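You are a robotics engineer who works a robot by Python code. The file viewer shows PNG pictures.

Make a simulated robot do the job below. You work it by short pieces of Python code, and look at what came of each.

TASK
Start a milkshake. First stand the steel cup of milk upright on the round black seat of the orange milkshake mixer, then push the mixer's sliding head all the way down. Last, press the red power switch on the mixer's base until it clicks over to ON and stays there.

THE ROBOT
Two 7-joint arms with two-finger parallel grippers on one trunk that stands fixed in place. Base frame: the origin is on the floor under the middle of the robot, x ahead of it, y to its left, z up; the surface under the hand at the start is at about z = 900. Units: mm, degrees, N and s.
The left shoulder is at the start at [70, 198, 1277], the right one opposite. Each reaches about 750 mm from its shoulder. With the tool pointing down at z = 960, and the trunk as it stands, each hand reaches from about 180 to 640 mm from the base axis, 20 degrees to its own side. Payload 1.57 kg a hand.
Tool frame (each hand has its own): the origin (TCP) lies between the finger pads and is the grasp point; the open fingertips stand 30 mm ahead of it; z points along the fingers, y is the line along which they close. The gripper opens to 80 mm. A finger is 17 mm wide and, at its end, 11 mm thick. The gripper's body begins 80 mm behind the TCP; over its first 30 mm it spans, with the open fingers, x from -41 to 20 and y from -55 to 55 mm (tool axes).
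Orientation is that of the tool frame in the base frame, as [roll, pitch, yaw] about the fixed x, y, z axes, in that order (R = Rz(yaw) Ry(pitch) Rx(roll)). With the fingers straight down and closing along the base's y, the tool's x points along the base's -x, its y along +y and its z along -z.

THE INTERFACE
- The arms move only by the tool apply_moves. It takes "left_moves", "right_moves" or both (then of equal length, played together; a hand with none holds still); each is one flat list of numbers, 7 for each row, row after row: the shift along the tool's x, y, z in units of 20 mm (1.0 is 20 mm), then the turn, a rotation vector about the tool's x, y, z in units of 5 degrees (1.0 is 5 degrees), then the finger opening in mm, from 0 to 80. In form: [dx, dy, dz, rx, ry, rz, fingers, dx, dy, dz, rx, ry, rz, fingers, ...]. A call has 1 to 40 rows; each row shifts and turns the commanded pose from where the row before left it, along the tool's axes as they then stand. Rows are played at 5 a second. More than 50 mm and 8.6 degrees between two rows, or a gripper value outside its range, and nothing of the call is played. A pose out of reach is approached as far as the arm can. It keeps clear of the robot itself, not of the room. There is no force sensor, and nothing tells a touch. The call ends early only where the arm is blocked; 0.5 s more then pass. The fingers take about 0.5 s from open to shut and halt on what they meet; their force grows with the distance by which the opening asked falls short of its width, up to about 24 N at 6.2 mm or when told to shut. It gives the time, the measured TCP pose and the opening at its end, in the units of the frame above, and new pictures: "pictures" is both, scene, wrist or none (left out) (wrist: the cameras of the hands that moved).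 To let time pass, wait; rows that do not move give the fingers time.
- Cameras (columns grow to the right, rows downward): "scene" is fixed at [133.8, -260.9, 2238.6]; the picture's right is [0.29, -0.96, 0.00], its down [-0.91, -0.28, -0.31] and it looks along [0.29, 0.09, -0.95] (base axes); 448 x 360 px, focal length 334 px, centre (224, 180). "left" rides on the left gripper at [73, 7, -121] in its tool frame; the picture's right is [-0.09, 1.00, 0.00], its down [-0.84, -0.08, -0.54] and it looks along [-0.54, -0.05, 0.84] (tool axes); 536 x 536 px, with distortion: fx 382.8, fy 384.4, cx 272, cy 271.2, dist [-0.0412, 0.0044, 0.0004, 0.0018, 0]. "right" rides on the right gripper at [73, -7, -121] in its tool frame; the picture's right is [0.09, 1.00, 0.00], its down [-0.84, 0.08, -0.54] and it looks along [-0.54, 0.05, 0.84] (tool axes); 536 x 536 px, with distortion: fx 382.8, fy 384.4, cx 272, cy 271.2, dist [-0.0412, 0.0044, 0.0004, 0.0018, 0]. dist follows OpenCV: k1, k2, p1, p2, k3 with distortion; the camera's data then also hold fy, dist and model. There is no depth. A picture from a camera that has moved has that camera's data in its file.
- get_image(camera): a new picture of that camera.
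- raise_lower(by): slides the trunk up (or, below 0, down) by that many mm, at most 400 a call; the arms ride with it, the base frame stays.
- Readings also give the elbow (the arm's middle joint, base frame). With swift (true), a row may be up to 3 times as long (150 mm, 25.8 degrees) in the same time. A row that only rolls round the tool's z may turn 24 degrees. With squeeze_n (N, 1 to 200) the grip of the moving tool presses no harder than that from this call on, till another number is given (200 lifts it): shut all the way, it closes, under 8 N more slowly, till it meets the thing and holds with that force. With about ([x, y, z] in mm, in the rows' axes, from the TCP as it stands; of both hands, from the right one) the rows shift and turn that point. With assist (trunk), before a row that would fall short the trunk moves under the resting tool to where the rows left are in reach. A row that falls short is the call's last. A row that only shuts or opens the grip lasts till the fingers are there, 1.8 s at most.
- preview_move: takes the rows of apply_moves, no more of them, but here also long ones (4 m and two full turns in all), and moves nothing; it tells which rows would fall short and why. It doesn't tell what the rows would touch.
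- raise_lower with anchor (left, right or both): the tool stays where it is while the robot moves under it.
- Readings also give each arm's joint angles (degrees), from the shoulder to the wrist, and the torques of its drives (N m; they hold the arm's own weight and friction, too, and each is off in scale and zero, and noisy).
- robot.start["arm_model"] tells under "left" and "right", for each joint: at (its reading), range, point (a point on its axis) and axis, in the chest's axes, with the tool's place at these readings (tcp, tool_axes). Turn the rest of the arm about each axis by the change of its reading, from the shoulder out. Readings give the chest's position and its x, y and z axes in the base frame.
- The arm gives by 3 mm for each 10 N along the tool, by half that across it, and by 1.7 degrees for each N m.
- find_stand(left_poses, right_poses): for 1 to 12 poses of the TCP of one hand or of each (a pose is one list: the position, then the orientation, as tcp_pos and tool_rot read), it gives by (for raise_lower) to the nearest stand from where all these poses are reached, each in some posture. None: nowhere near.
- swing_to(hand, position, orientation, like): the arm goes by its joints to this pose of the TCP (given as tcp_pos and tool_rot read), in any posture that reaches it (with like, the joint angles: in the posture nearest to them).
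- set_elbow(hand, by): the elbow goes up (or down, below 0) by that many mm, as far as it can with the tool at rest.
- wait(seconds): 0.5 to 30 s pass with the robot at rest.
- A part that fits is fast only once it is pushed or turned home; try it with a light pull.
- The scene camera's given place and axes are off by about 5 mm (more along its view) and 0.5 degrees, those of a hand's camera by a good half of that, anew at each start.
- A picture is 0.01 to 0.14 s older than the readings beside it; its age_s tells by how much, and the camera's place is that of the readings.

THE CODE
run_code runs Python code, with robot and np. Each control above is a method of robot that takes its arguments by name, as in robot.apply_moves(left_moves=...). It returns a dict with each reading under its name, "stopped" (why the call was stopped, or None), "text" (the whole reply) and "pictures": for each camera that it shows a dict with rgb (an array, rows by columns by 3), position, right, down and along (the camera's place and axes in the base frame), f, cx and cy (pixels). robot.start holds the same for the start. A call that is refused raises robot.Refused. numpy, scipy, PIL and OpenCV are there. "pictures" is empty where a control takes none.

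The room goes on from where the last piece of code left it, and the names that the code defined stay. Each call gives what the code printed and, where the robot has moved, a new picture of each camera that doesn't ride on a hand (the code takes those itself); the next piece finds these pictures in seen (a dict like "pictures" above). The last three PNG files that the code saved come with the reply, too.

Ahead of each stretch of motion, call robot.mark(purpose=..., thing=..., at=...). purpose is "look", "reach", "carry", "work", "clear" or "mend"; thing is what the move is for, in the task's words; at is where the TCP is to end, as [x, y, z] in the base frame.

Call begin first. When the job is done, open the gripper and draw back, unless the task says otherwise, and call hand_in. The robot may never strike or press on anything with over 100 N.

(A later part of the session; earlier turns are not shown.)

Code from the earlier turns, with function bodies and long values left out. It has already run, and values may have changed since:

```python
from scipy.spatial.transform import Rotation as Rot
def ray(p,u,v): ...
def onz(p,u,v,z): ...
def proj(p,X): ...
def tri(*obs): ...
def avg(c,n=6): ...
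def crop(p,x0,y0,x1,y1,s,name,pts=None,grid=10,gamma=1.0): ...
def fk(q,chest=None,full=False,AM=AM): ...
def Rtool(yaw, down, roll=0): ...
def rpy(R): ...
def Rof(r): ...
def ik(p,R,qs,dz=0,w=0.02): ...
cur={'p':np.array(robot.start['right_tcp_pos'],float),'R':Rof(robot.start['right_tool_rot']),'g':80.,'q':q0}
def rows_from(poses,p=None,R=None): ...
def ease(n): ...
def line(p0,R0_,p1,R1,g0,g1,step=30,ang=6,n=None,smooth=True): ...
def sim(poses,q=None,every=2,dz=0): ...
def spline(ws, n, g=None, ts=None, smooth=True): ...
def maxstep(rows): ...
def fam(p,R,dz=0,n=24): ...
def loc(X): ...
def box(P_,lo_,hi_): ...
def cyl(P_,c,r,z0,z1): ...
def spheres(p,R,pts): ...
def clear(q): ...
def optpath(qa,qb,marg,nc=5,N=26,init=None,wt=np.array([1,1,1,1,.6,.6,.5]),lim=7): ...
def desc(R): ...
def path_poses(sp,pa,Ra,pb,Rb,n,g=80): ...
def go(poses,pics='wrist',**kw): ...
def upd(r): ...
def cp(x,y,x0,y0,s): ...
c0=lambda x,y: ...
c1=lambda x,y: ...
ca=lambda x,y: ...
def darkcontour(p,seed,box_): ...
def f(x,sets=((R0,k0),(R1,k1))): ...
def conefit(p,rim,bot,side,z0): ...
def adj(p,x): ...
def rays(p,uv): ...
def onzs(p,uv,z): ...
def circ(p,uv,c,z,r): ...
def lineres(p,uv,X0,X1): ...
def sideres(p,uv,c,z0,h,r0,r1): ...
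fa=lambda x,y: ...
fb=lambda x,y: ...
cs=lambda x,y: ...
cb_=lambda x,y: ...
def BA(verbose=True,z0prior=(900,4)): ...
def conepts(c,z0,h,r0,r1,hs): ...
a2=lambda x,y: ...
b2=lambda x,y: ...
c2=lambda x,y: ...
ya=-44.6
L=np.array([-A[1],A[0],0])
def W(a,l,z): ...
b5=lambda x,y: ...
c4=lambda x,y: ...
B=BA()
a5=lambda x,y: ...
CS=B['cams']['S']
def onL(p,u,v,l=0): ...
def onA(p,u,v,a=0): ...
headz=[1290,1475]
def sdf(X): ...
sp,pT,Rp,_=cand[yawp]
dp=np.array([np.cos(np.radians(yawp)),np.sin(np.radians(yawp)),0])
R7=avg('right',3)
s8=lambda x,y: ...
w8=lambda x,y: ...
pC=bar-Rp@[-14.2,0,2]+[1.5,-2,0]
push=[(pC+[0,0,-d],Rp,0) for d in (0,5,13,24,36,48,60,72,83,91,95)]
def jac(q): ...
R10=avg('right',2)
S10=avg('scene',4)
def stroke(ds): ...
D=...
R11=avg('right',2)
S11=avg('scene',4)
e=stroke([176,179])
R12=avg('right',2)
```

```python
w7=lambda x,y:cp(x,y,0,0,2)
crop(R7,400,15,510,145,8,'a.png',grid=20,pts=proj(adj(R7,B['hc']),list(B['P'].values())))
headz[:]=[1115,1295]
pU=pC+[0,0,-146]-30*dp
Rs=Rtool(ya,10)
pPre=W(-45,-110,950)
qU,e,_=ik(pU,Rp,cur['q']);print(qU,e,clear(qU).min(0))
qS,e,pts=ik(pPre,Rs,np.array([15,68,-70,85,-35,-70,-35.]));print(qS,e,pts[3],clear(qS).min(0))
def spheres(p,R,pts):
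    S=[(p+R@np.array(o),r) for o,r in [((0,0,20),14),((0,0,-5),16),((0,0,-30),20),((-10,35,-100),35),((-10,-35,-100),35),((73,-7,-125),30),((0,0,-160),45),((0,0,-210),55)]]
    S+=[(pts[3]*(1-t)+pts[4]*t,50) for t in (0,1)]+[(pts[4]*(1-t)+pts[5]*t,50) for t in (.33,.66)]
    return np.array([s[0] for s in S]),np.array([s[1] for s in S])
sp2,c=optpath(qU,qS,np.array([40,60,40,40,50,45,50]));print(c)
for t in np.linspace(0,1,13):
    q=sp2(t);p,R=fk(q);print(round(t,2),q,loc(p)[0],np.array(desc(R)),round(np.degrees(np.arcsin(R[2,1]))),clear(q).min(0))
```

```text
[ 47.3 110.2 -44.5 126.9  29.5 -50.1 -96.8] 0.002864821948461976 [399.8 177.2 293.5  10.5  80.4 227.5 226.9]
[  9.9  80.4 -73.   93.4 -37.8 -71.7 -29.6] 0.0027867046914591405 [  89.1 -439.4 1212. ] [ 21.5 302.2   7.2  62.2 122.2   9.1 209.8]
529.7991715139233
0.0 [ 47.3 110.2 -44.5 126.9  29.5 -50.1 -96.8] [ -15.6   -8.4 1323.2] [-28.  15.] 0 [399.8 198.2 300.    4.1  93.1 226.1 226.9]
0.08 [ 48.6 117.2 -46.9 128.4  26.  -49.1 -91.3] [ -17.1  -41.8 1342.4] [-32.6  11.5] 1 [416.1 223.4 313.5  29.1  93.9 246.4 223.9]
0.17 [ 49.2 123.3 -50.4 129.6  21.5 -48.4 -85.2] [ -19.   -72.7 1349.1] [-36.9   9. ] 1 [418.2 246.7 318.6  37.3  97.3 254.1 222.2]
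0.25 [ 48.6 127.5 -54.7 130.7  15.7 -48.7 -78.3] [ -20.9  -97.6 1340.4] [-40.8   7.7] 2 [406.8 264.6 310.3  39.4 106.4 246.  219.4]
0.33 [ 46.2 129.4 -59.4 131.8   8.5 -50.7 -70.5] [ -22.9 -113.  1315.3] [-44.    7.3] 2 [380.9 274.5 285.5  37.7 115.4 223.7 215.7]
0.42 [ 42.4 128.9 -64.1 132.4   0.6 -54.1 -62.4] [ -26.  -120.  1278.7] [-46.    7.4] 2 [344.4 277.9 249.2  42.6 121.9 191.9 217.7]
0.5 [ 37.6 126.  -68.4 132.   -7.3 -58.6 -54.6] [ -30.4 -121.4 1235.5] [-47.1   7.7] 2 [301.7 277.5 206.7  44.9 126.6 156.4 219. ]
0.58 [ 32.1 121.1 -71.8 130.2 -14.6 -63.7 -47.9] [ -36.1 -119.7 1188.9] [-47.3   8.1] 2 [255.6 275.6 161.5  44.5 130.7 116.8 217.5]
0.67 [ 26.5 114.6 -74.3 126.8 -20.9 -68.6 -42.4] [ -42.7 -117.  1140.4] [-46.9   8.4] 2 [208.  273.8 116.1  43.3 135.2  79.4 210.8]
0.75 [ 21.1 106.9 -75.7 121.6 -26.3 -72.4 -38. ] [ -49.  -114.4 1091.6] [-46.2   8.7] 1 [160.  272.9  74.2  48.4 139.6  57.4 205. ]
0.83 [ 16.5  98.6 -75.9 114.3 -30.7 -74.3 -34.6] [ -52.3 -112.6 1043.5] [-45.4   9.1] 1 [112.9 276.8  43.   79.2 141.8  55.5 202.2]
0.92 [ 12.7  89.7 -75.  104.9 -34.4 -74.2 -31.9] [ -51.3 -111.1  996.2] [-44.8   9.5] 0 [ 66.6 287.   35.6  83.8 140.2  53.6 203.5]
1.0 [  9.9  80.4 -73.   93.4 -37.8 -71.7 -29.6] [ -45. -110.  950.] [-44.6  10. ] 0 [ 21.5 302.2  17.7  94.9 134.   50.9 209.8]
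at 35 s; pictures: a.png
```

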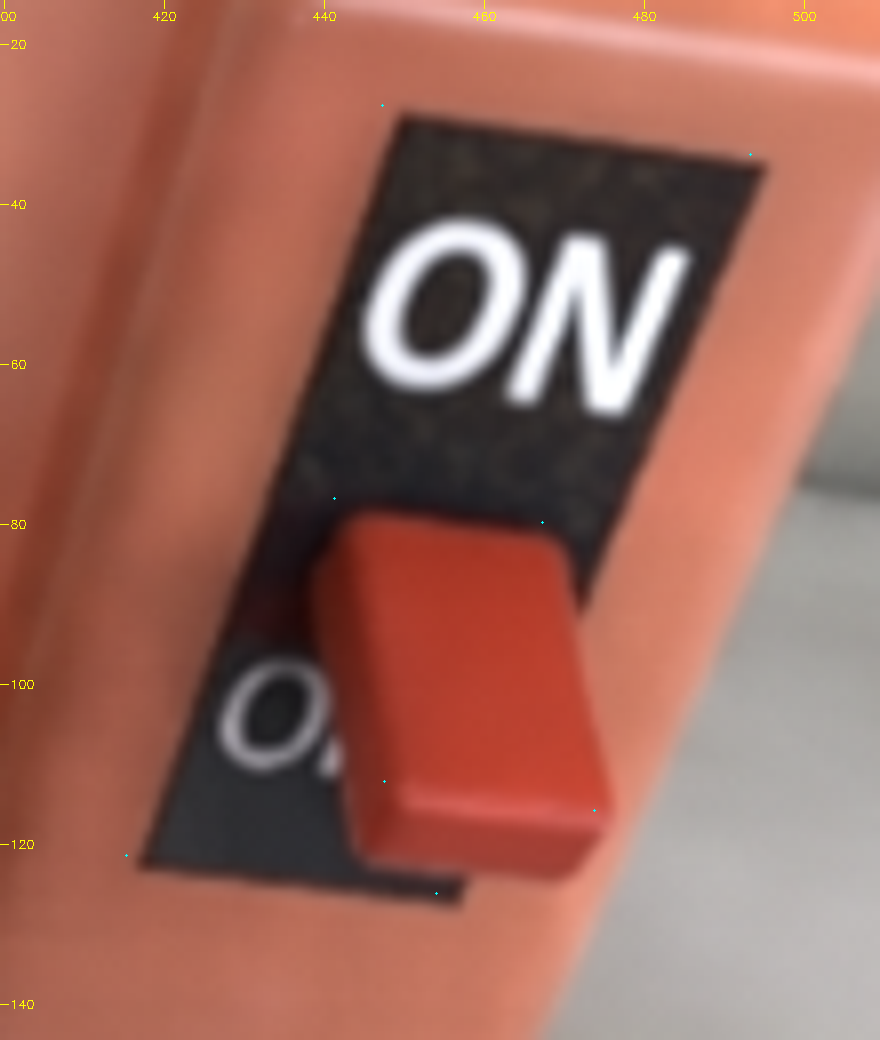

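```python
pPre=W(-42,-110.5,949)
lift=[(pC+[0,0,-169],Rp,0),(pC+[0,0,-158]-5*dp,Rp,0),(pC+[0,0,-150]-16*dp-2*L,Rp,0)]
pp=path_poses(sp2,pU-4*L,Rp,pPre,Rs,19,g=0)
poses=lift+[(pU-8*L+3*dp,Rp,0)]+pp
print(loc(np.array([p[0] for p in poses])));print(maxstep(rows_from(poses)))
pv=robot.preview_move(right_moves=rows_from(poses));print(pv['text'])
if pv['text'].startswith('every row'):
    robot.mark(purpose='reach',thing='red power switch',at=[float(v) for v in W(2,-110.5,946)])
    r=go(poses)
    R13=avg('right',3);C13=adj(R13,B['hc'])
    crop(R13,0,0,536,536,2,'a.png',grid=40,pts=proj(C13,list(B['P'].values())))
    S13=avg('scene',4);crop(S13,260,120,410,250,7,'b.png',pts=proj(CS,[W(9,l,1455-169.3) for l in range(-34,35,8)]))
    crop(R13,210,40,350,220,6,'c.png',grid=20,pts=proj(C13,list(B['P'].values())))
```

```text
[[  13.1    0.1 1300.2]
 [   8.4   -1.3 1311.2]
 [  -2.2   -6.4 1319.2]
 [ -12.7  -15.6 1323.2]
 [ -15.9  -23.  1330.4]
 [ -16.4  -36.8 1338.3]
 [ -17.2  -53.8 1345.4]
 [ -18.4  -74.  1349. ]
 [ -19.8  -95.7 1343.8]
 [ -21.4 -112.4 1323.9]
 [ -23.5 -120.8 1294.6]
 [ -26.3 -123.7 1261.7]
 [ -29.9 -123.6 1227.6]
 [ -33.9 -122.1 1193.2]
 [ -38.3 -120.  1159.1]
 [ -42.7 -117.9 1125.7]
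 [ -46.5 -116.  1093.5]
 [ -49.  -114.6 1062.8]
 [ -50.  -113.4 1034. ]
 [ -49.4 -112.4 1007.7]
 [ -47.6 -111.5  984.4]
 [ -44.9 -110.8  964.7]
 [ -42.  -110.5  949. ]]
(np.float64(34.67983385214946), np.float64(3.5356689924342217))
every row is in reach
stopped None t 41.0 tcp [ 406.5 -518.5  949.4] rot [-179.5, -80.2, -45.0] err [0.9 1.8 0.4] [0.1 0.2 0.1] g 0.1
 q [  37.8   80.8 -104.7   93.4  -34.9  -74.1  -25.6] tau [5.2, 7.62, 4.31, -0.17, -0.34, -0.8, -0.19] elbow [103.2, -437.7, 1222.1] chest [2.3, -1.1, 1281.3]
at 41 s; pictures: scene, a.png, b.png, c.png
```

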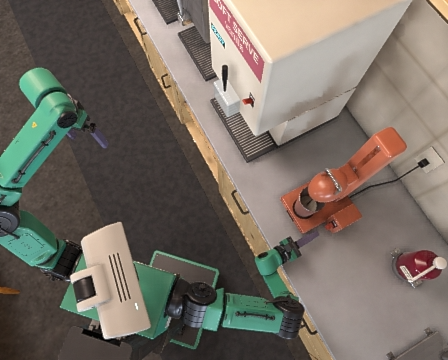

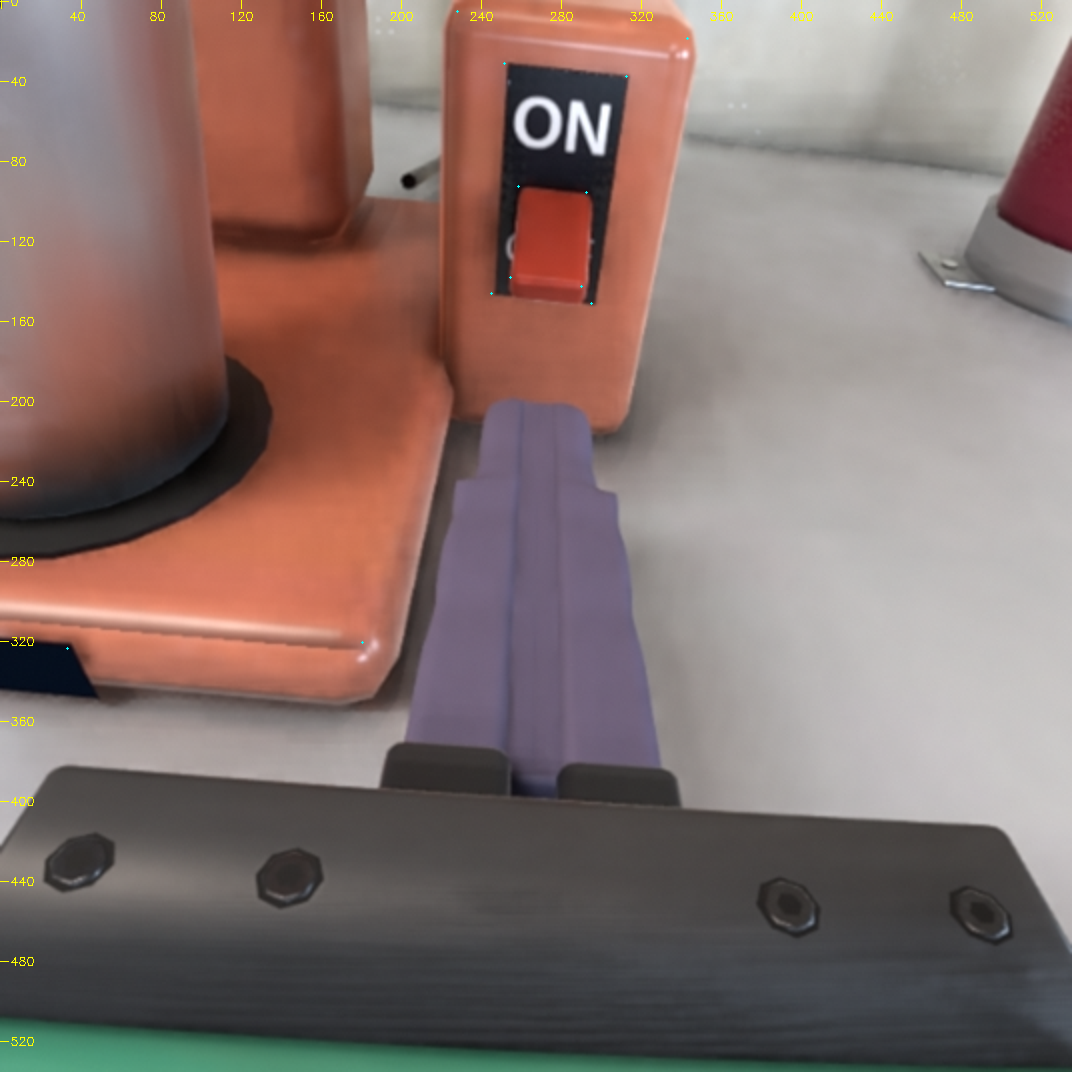

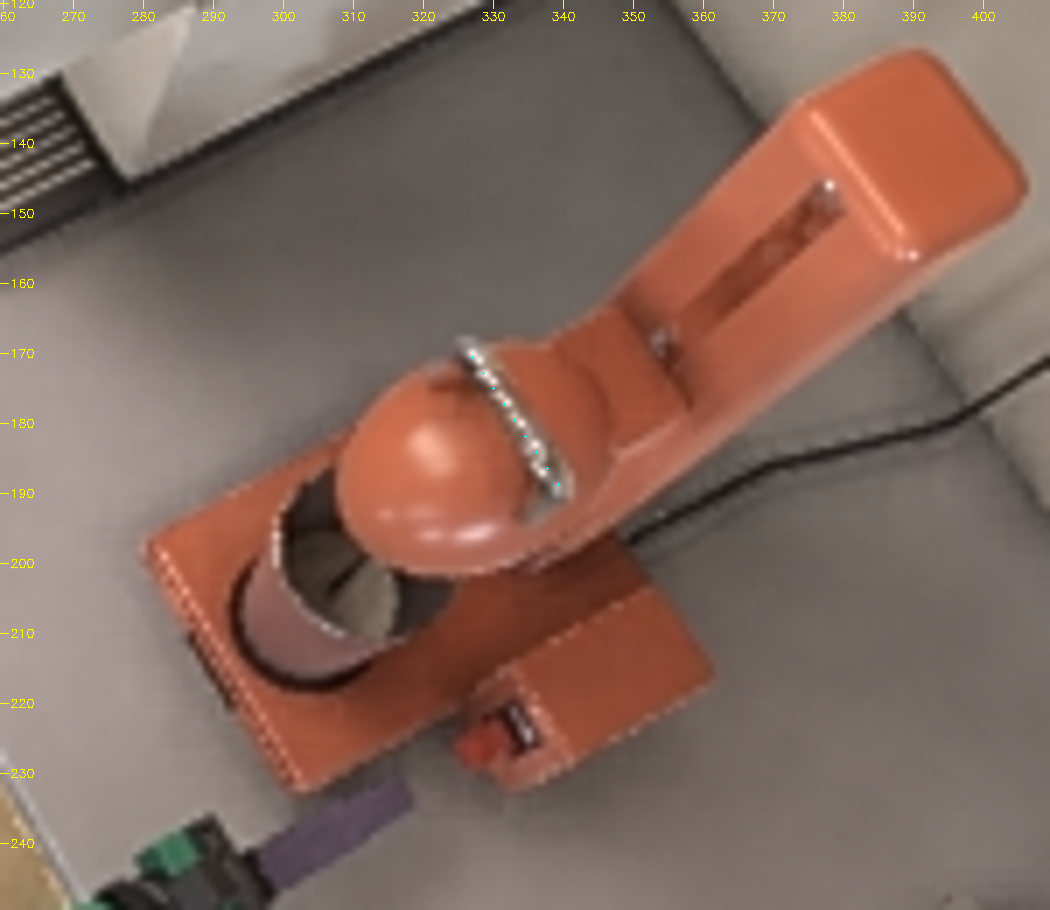

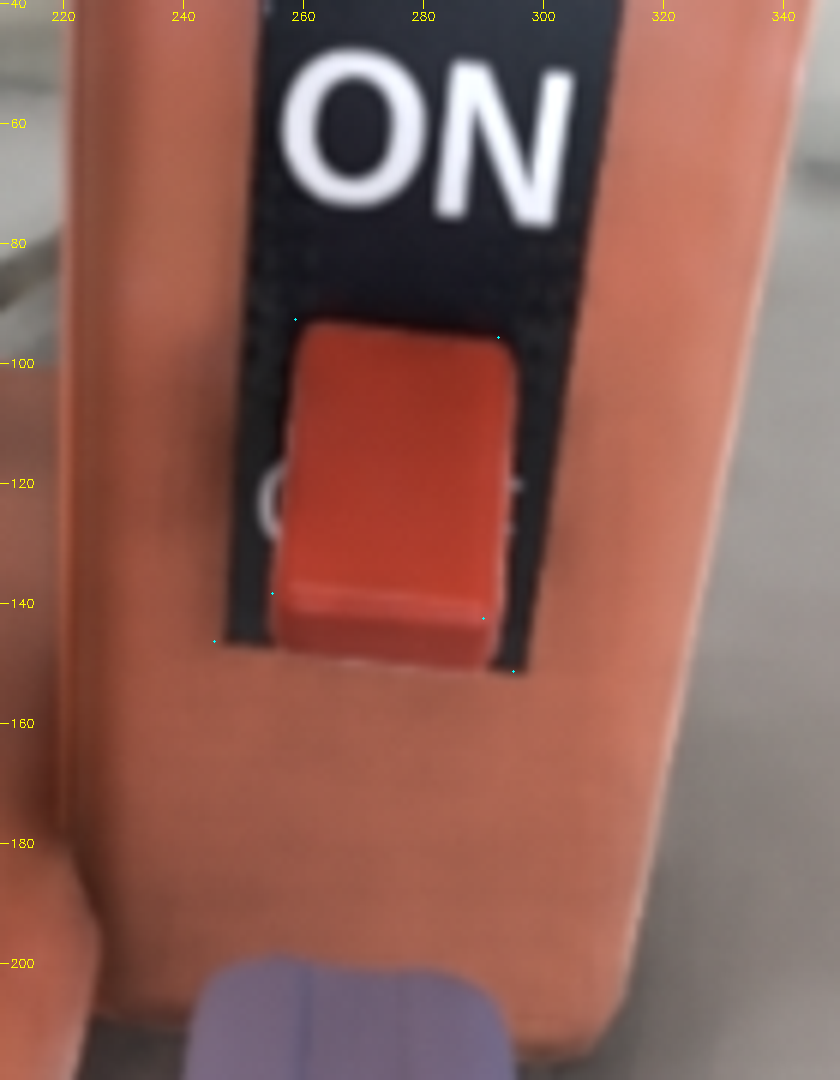

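```python
C7=adj(R7,B['hc'])
X,e=tri((C7,*cp(360,862,400,15,8)),(C13,*cp(276,655,210,40,6)),(B['cams']['R4'],*c4(312,555)));print('tip bottom',loc(X),e)
l0=-111.5
under=[(W(a,l0,z),Rs,0) for a,z in [(-35,947.5),(-23,946),(-10,945.5),(-1,945.5),(2,946.5)]]
up=[(W(a,l0,z),Rs,0) for a,z in [(2,951),(2,957),(2,963),(2,968.5),(2,972),(2,974)]]
print(robot.preview_move(right_moves=rows_from(under+up))['text'])
if 950<loc(X)[0,2]<962:
    robot.mark(purpose='work',thing='red power switch',at=[float(v) for v in up[-1][0]])
    r=go(under+up)
    R14=avg('right',3);C14=adj(R14,B['hc'])
    crop(R14,0,0,536,536,2,'a.png',grid=40)
    S14=avg('scene',4);crop(S14,260,120,410,250,7,'b.png')
```

```text
tip bottom [[  21.1 -102.5  958.1]] [0.5, 0.4, 0.2]
every row is in reach
stopped None t 43.8 tcp [ 434.7 -549.8  972.8] rot [-179.5, -80.1, -45.0] err [-1.5  2.1 -1.2] [0.1 0.1 0.1] g 0.1
 q [  46.4   82.8 -107.    89.6  -33.5  -65.6  -27.3] tau [5.35, 6.71, 5.17, -0.42, -0.22, -0.92, -0.26] elbow [102.9, -445.5, 1230.7] chest [2.4, -1.3, 1281.0]
at 46 s; pictures: scene, a.png, b.png
```

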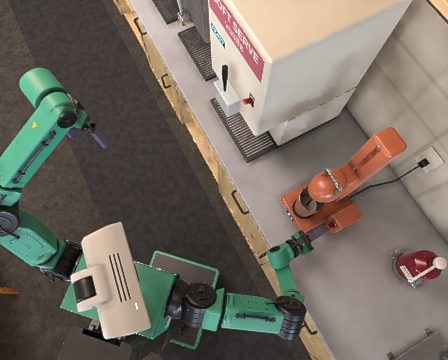

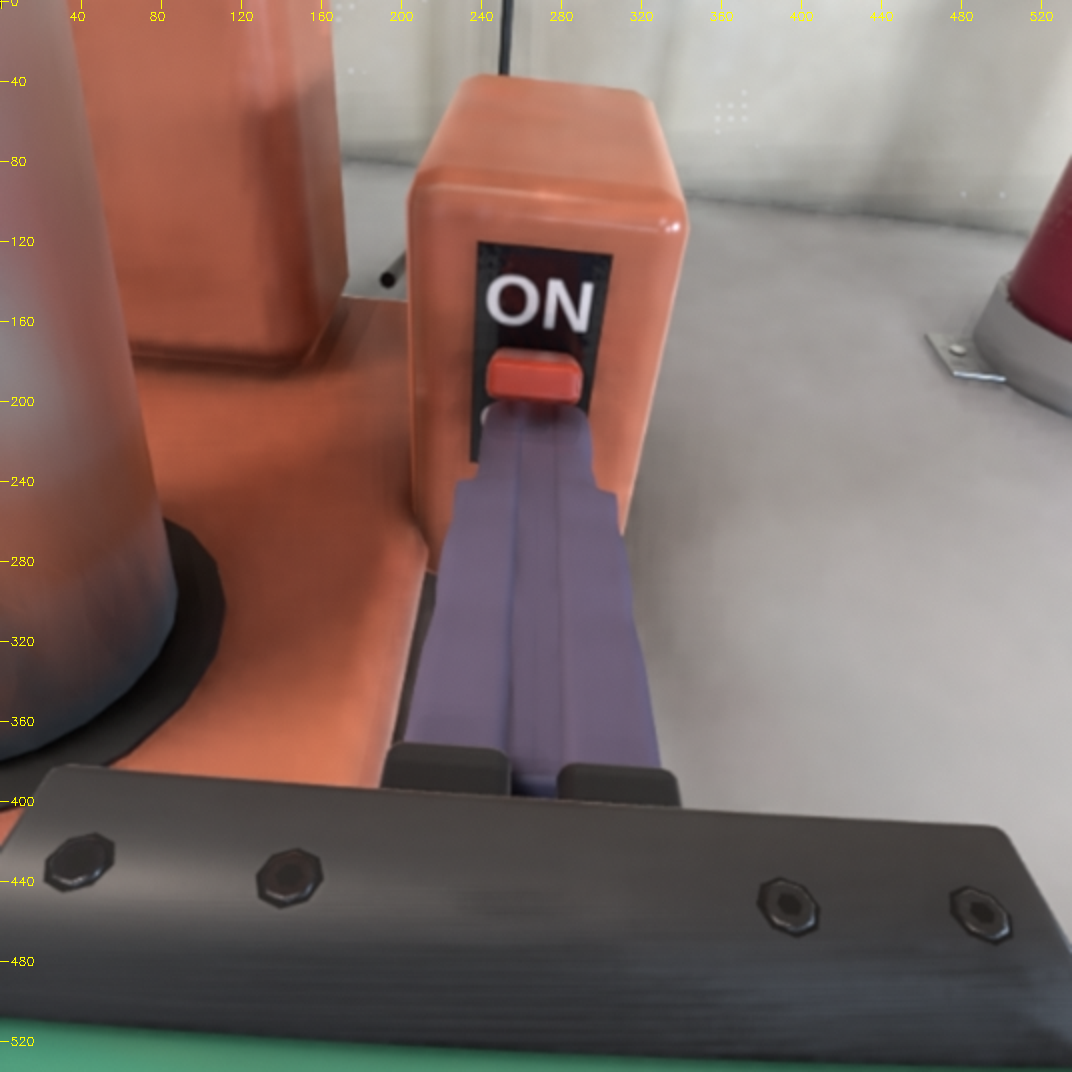

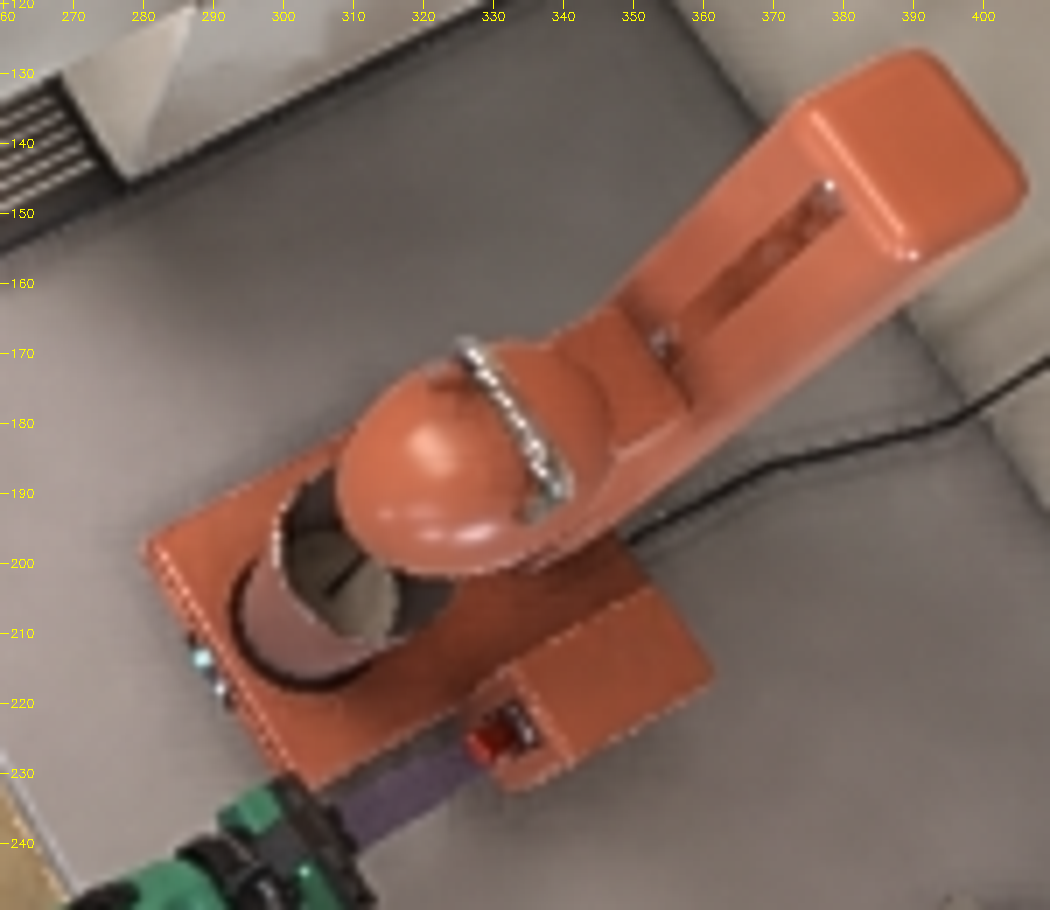

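```python
back=[(W(a,l0,z),Rs,g) for a,z,g in [(-5,972,0),(-20,972,0),(-42,974,0),(-68,979,0),(-93,985,25),(-114,991,55),(-128,995,80),(-134,997,80)]]
pv=robot.preview_move(right_moves=rows_from(back));print(pv['text'])
if pv['text'].startswith('every row'):
    robot.mark(purpose='clear',thing='red power switch',at=[float(v) for v in back[-1][0]])
    r=go(back)
    robot.wait(seconds=1.5)
    R15=avg('right',2);C15=adj(R15,B['hc'])
    crop(R15,0,0,536,536,2,'a.png',grid=0)
    S15=avg('scene',3);crop(S15,260,120,410,250,7,'b.png',pts=proj(CS,[W(9,l,1455-169.3) for l in range(-34,35,8)]))
    crop(R15,0,0,340,300,3,'c.png',grid=0)
```

```text
every row is in reach
stopped None t 50.4 tcp [ 338. -456.  996.] rot [178.7, -80.1, -43.2] err [-1.4  0.4 -1. ] [ 0.1  0.1 -0.2] g 80.1
 q [  38.1   91.4 -111.4  119.   -39.   -89.7  -31. ] tau [3.3, 5.57, 3.71, 1.07, -0.53, -0.92, -0.19] elbow [72.3, -448.9, 1250.7] chest [1.9, -1.0, 1281.0]
at 54 s; pictures: scene, a.png, b.png, c.png
```

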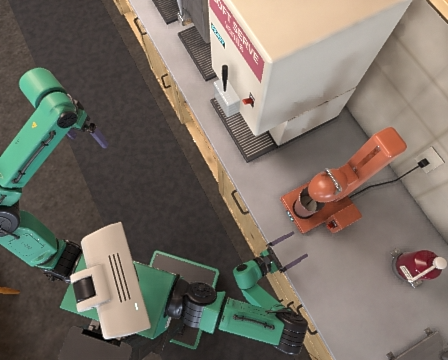

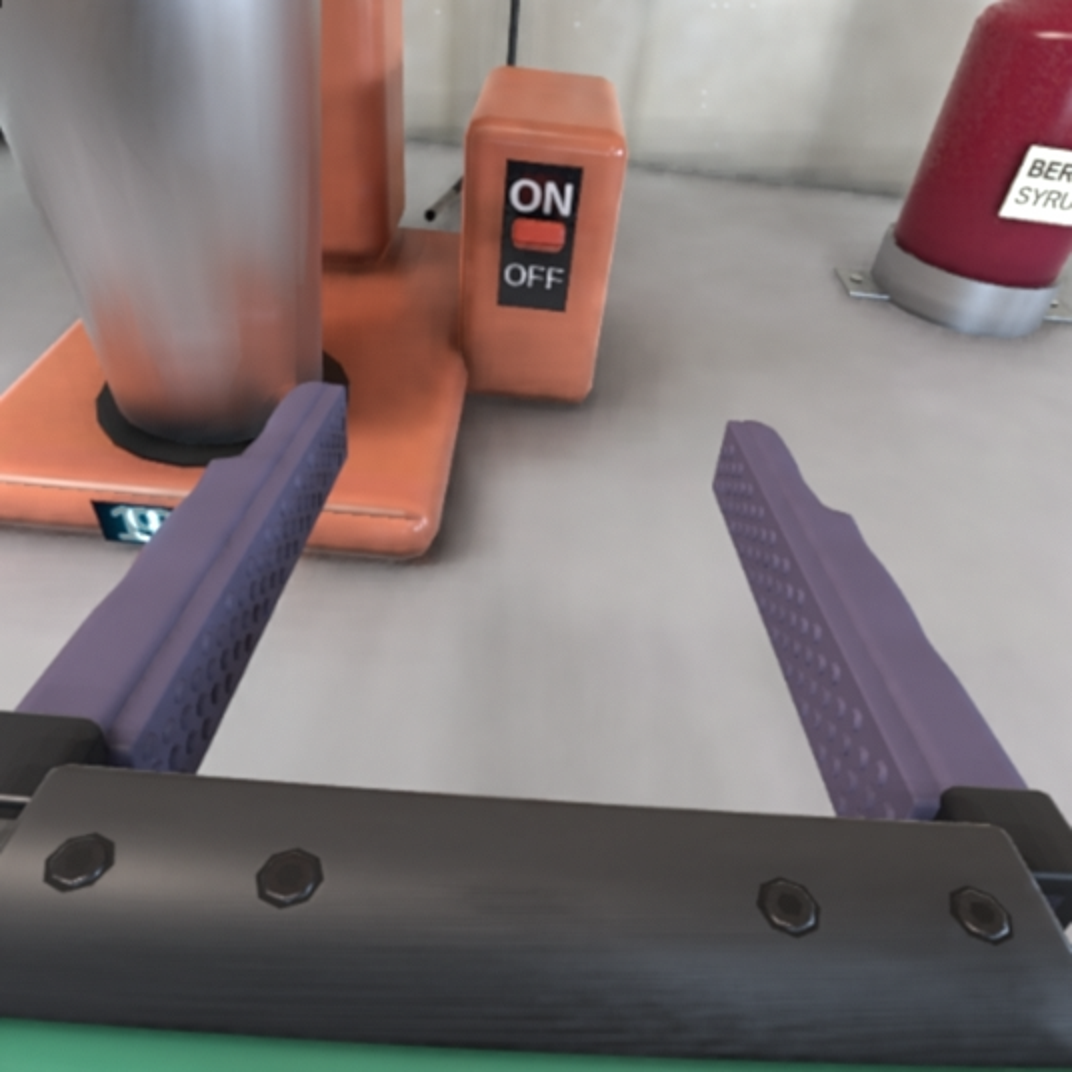

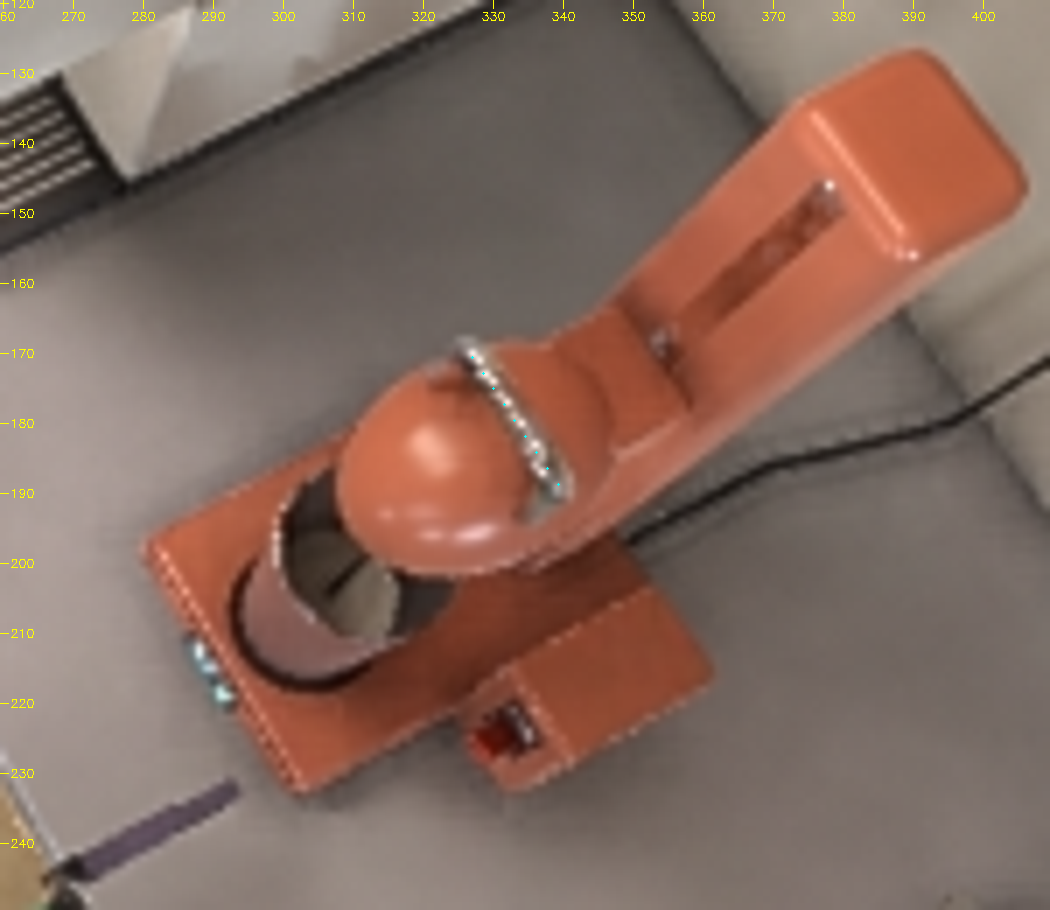

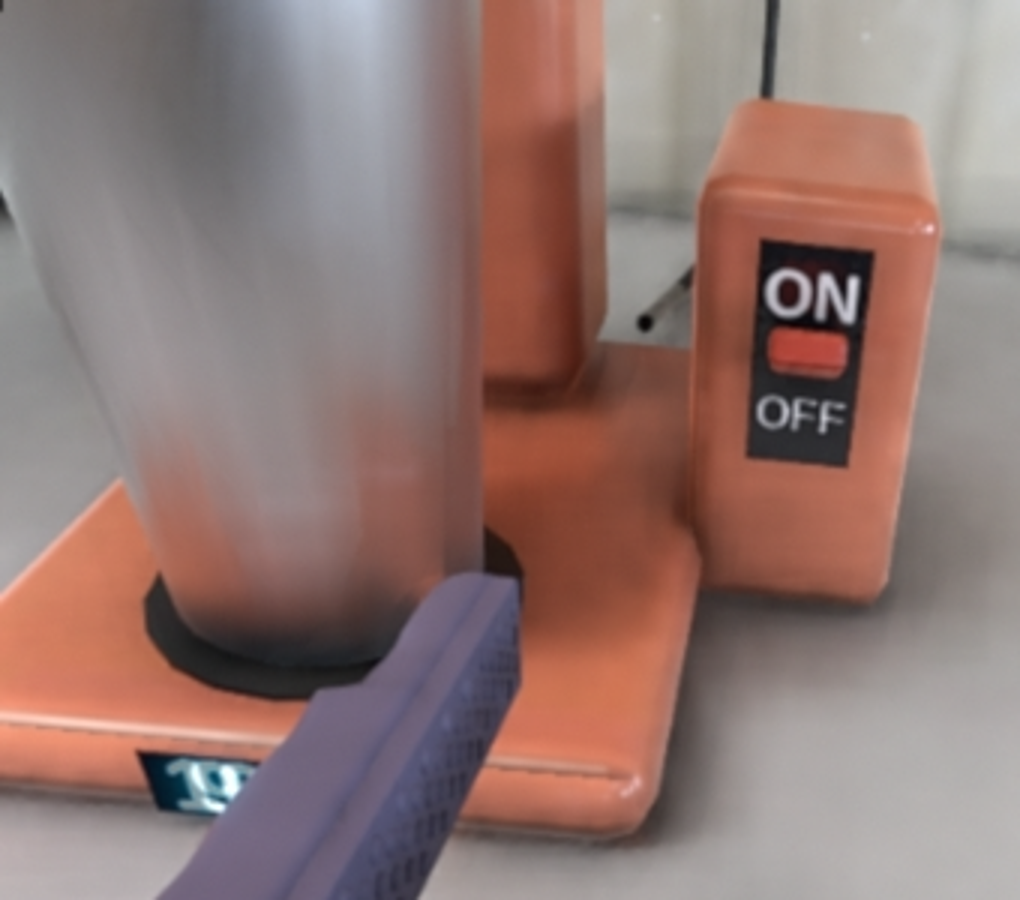

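Request:
hand_in()

```text
Handed in.
```

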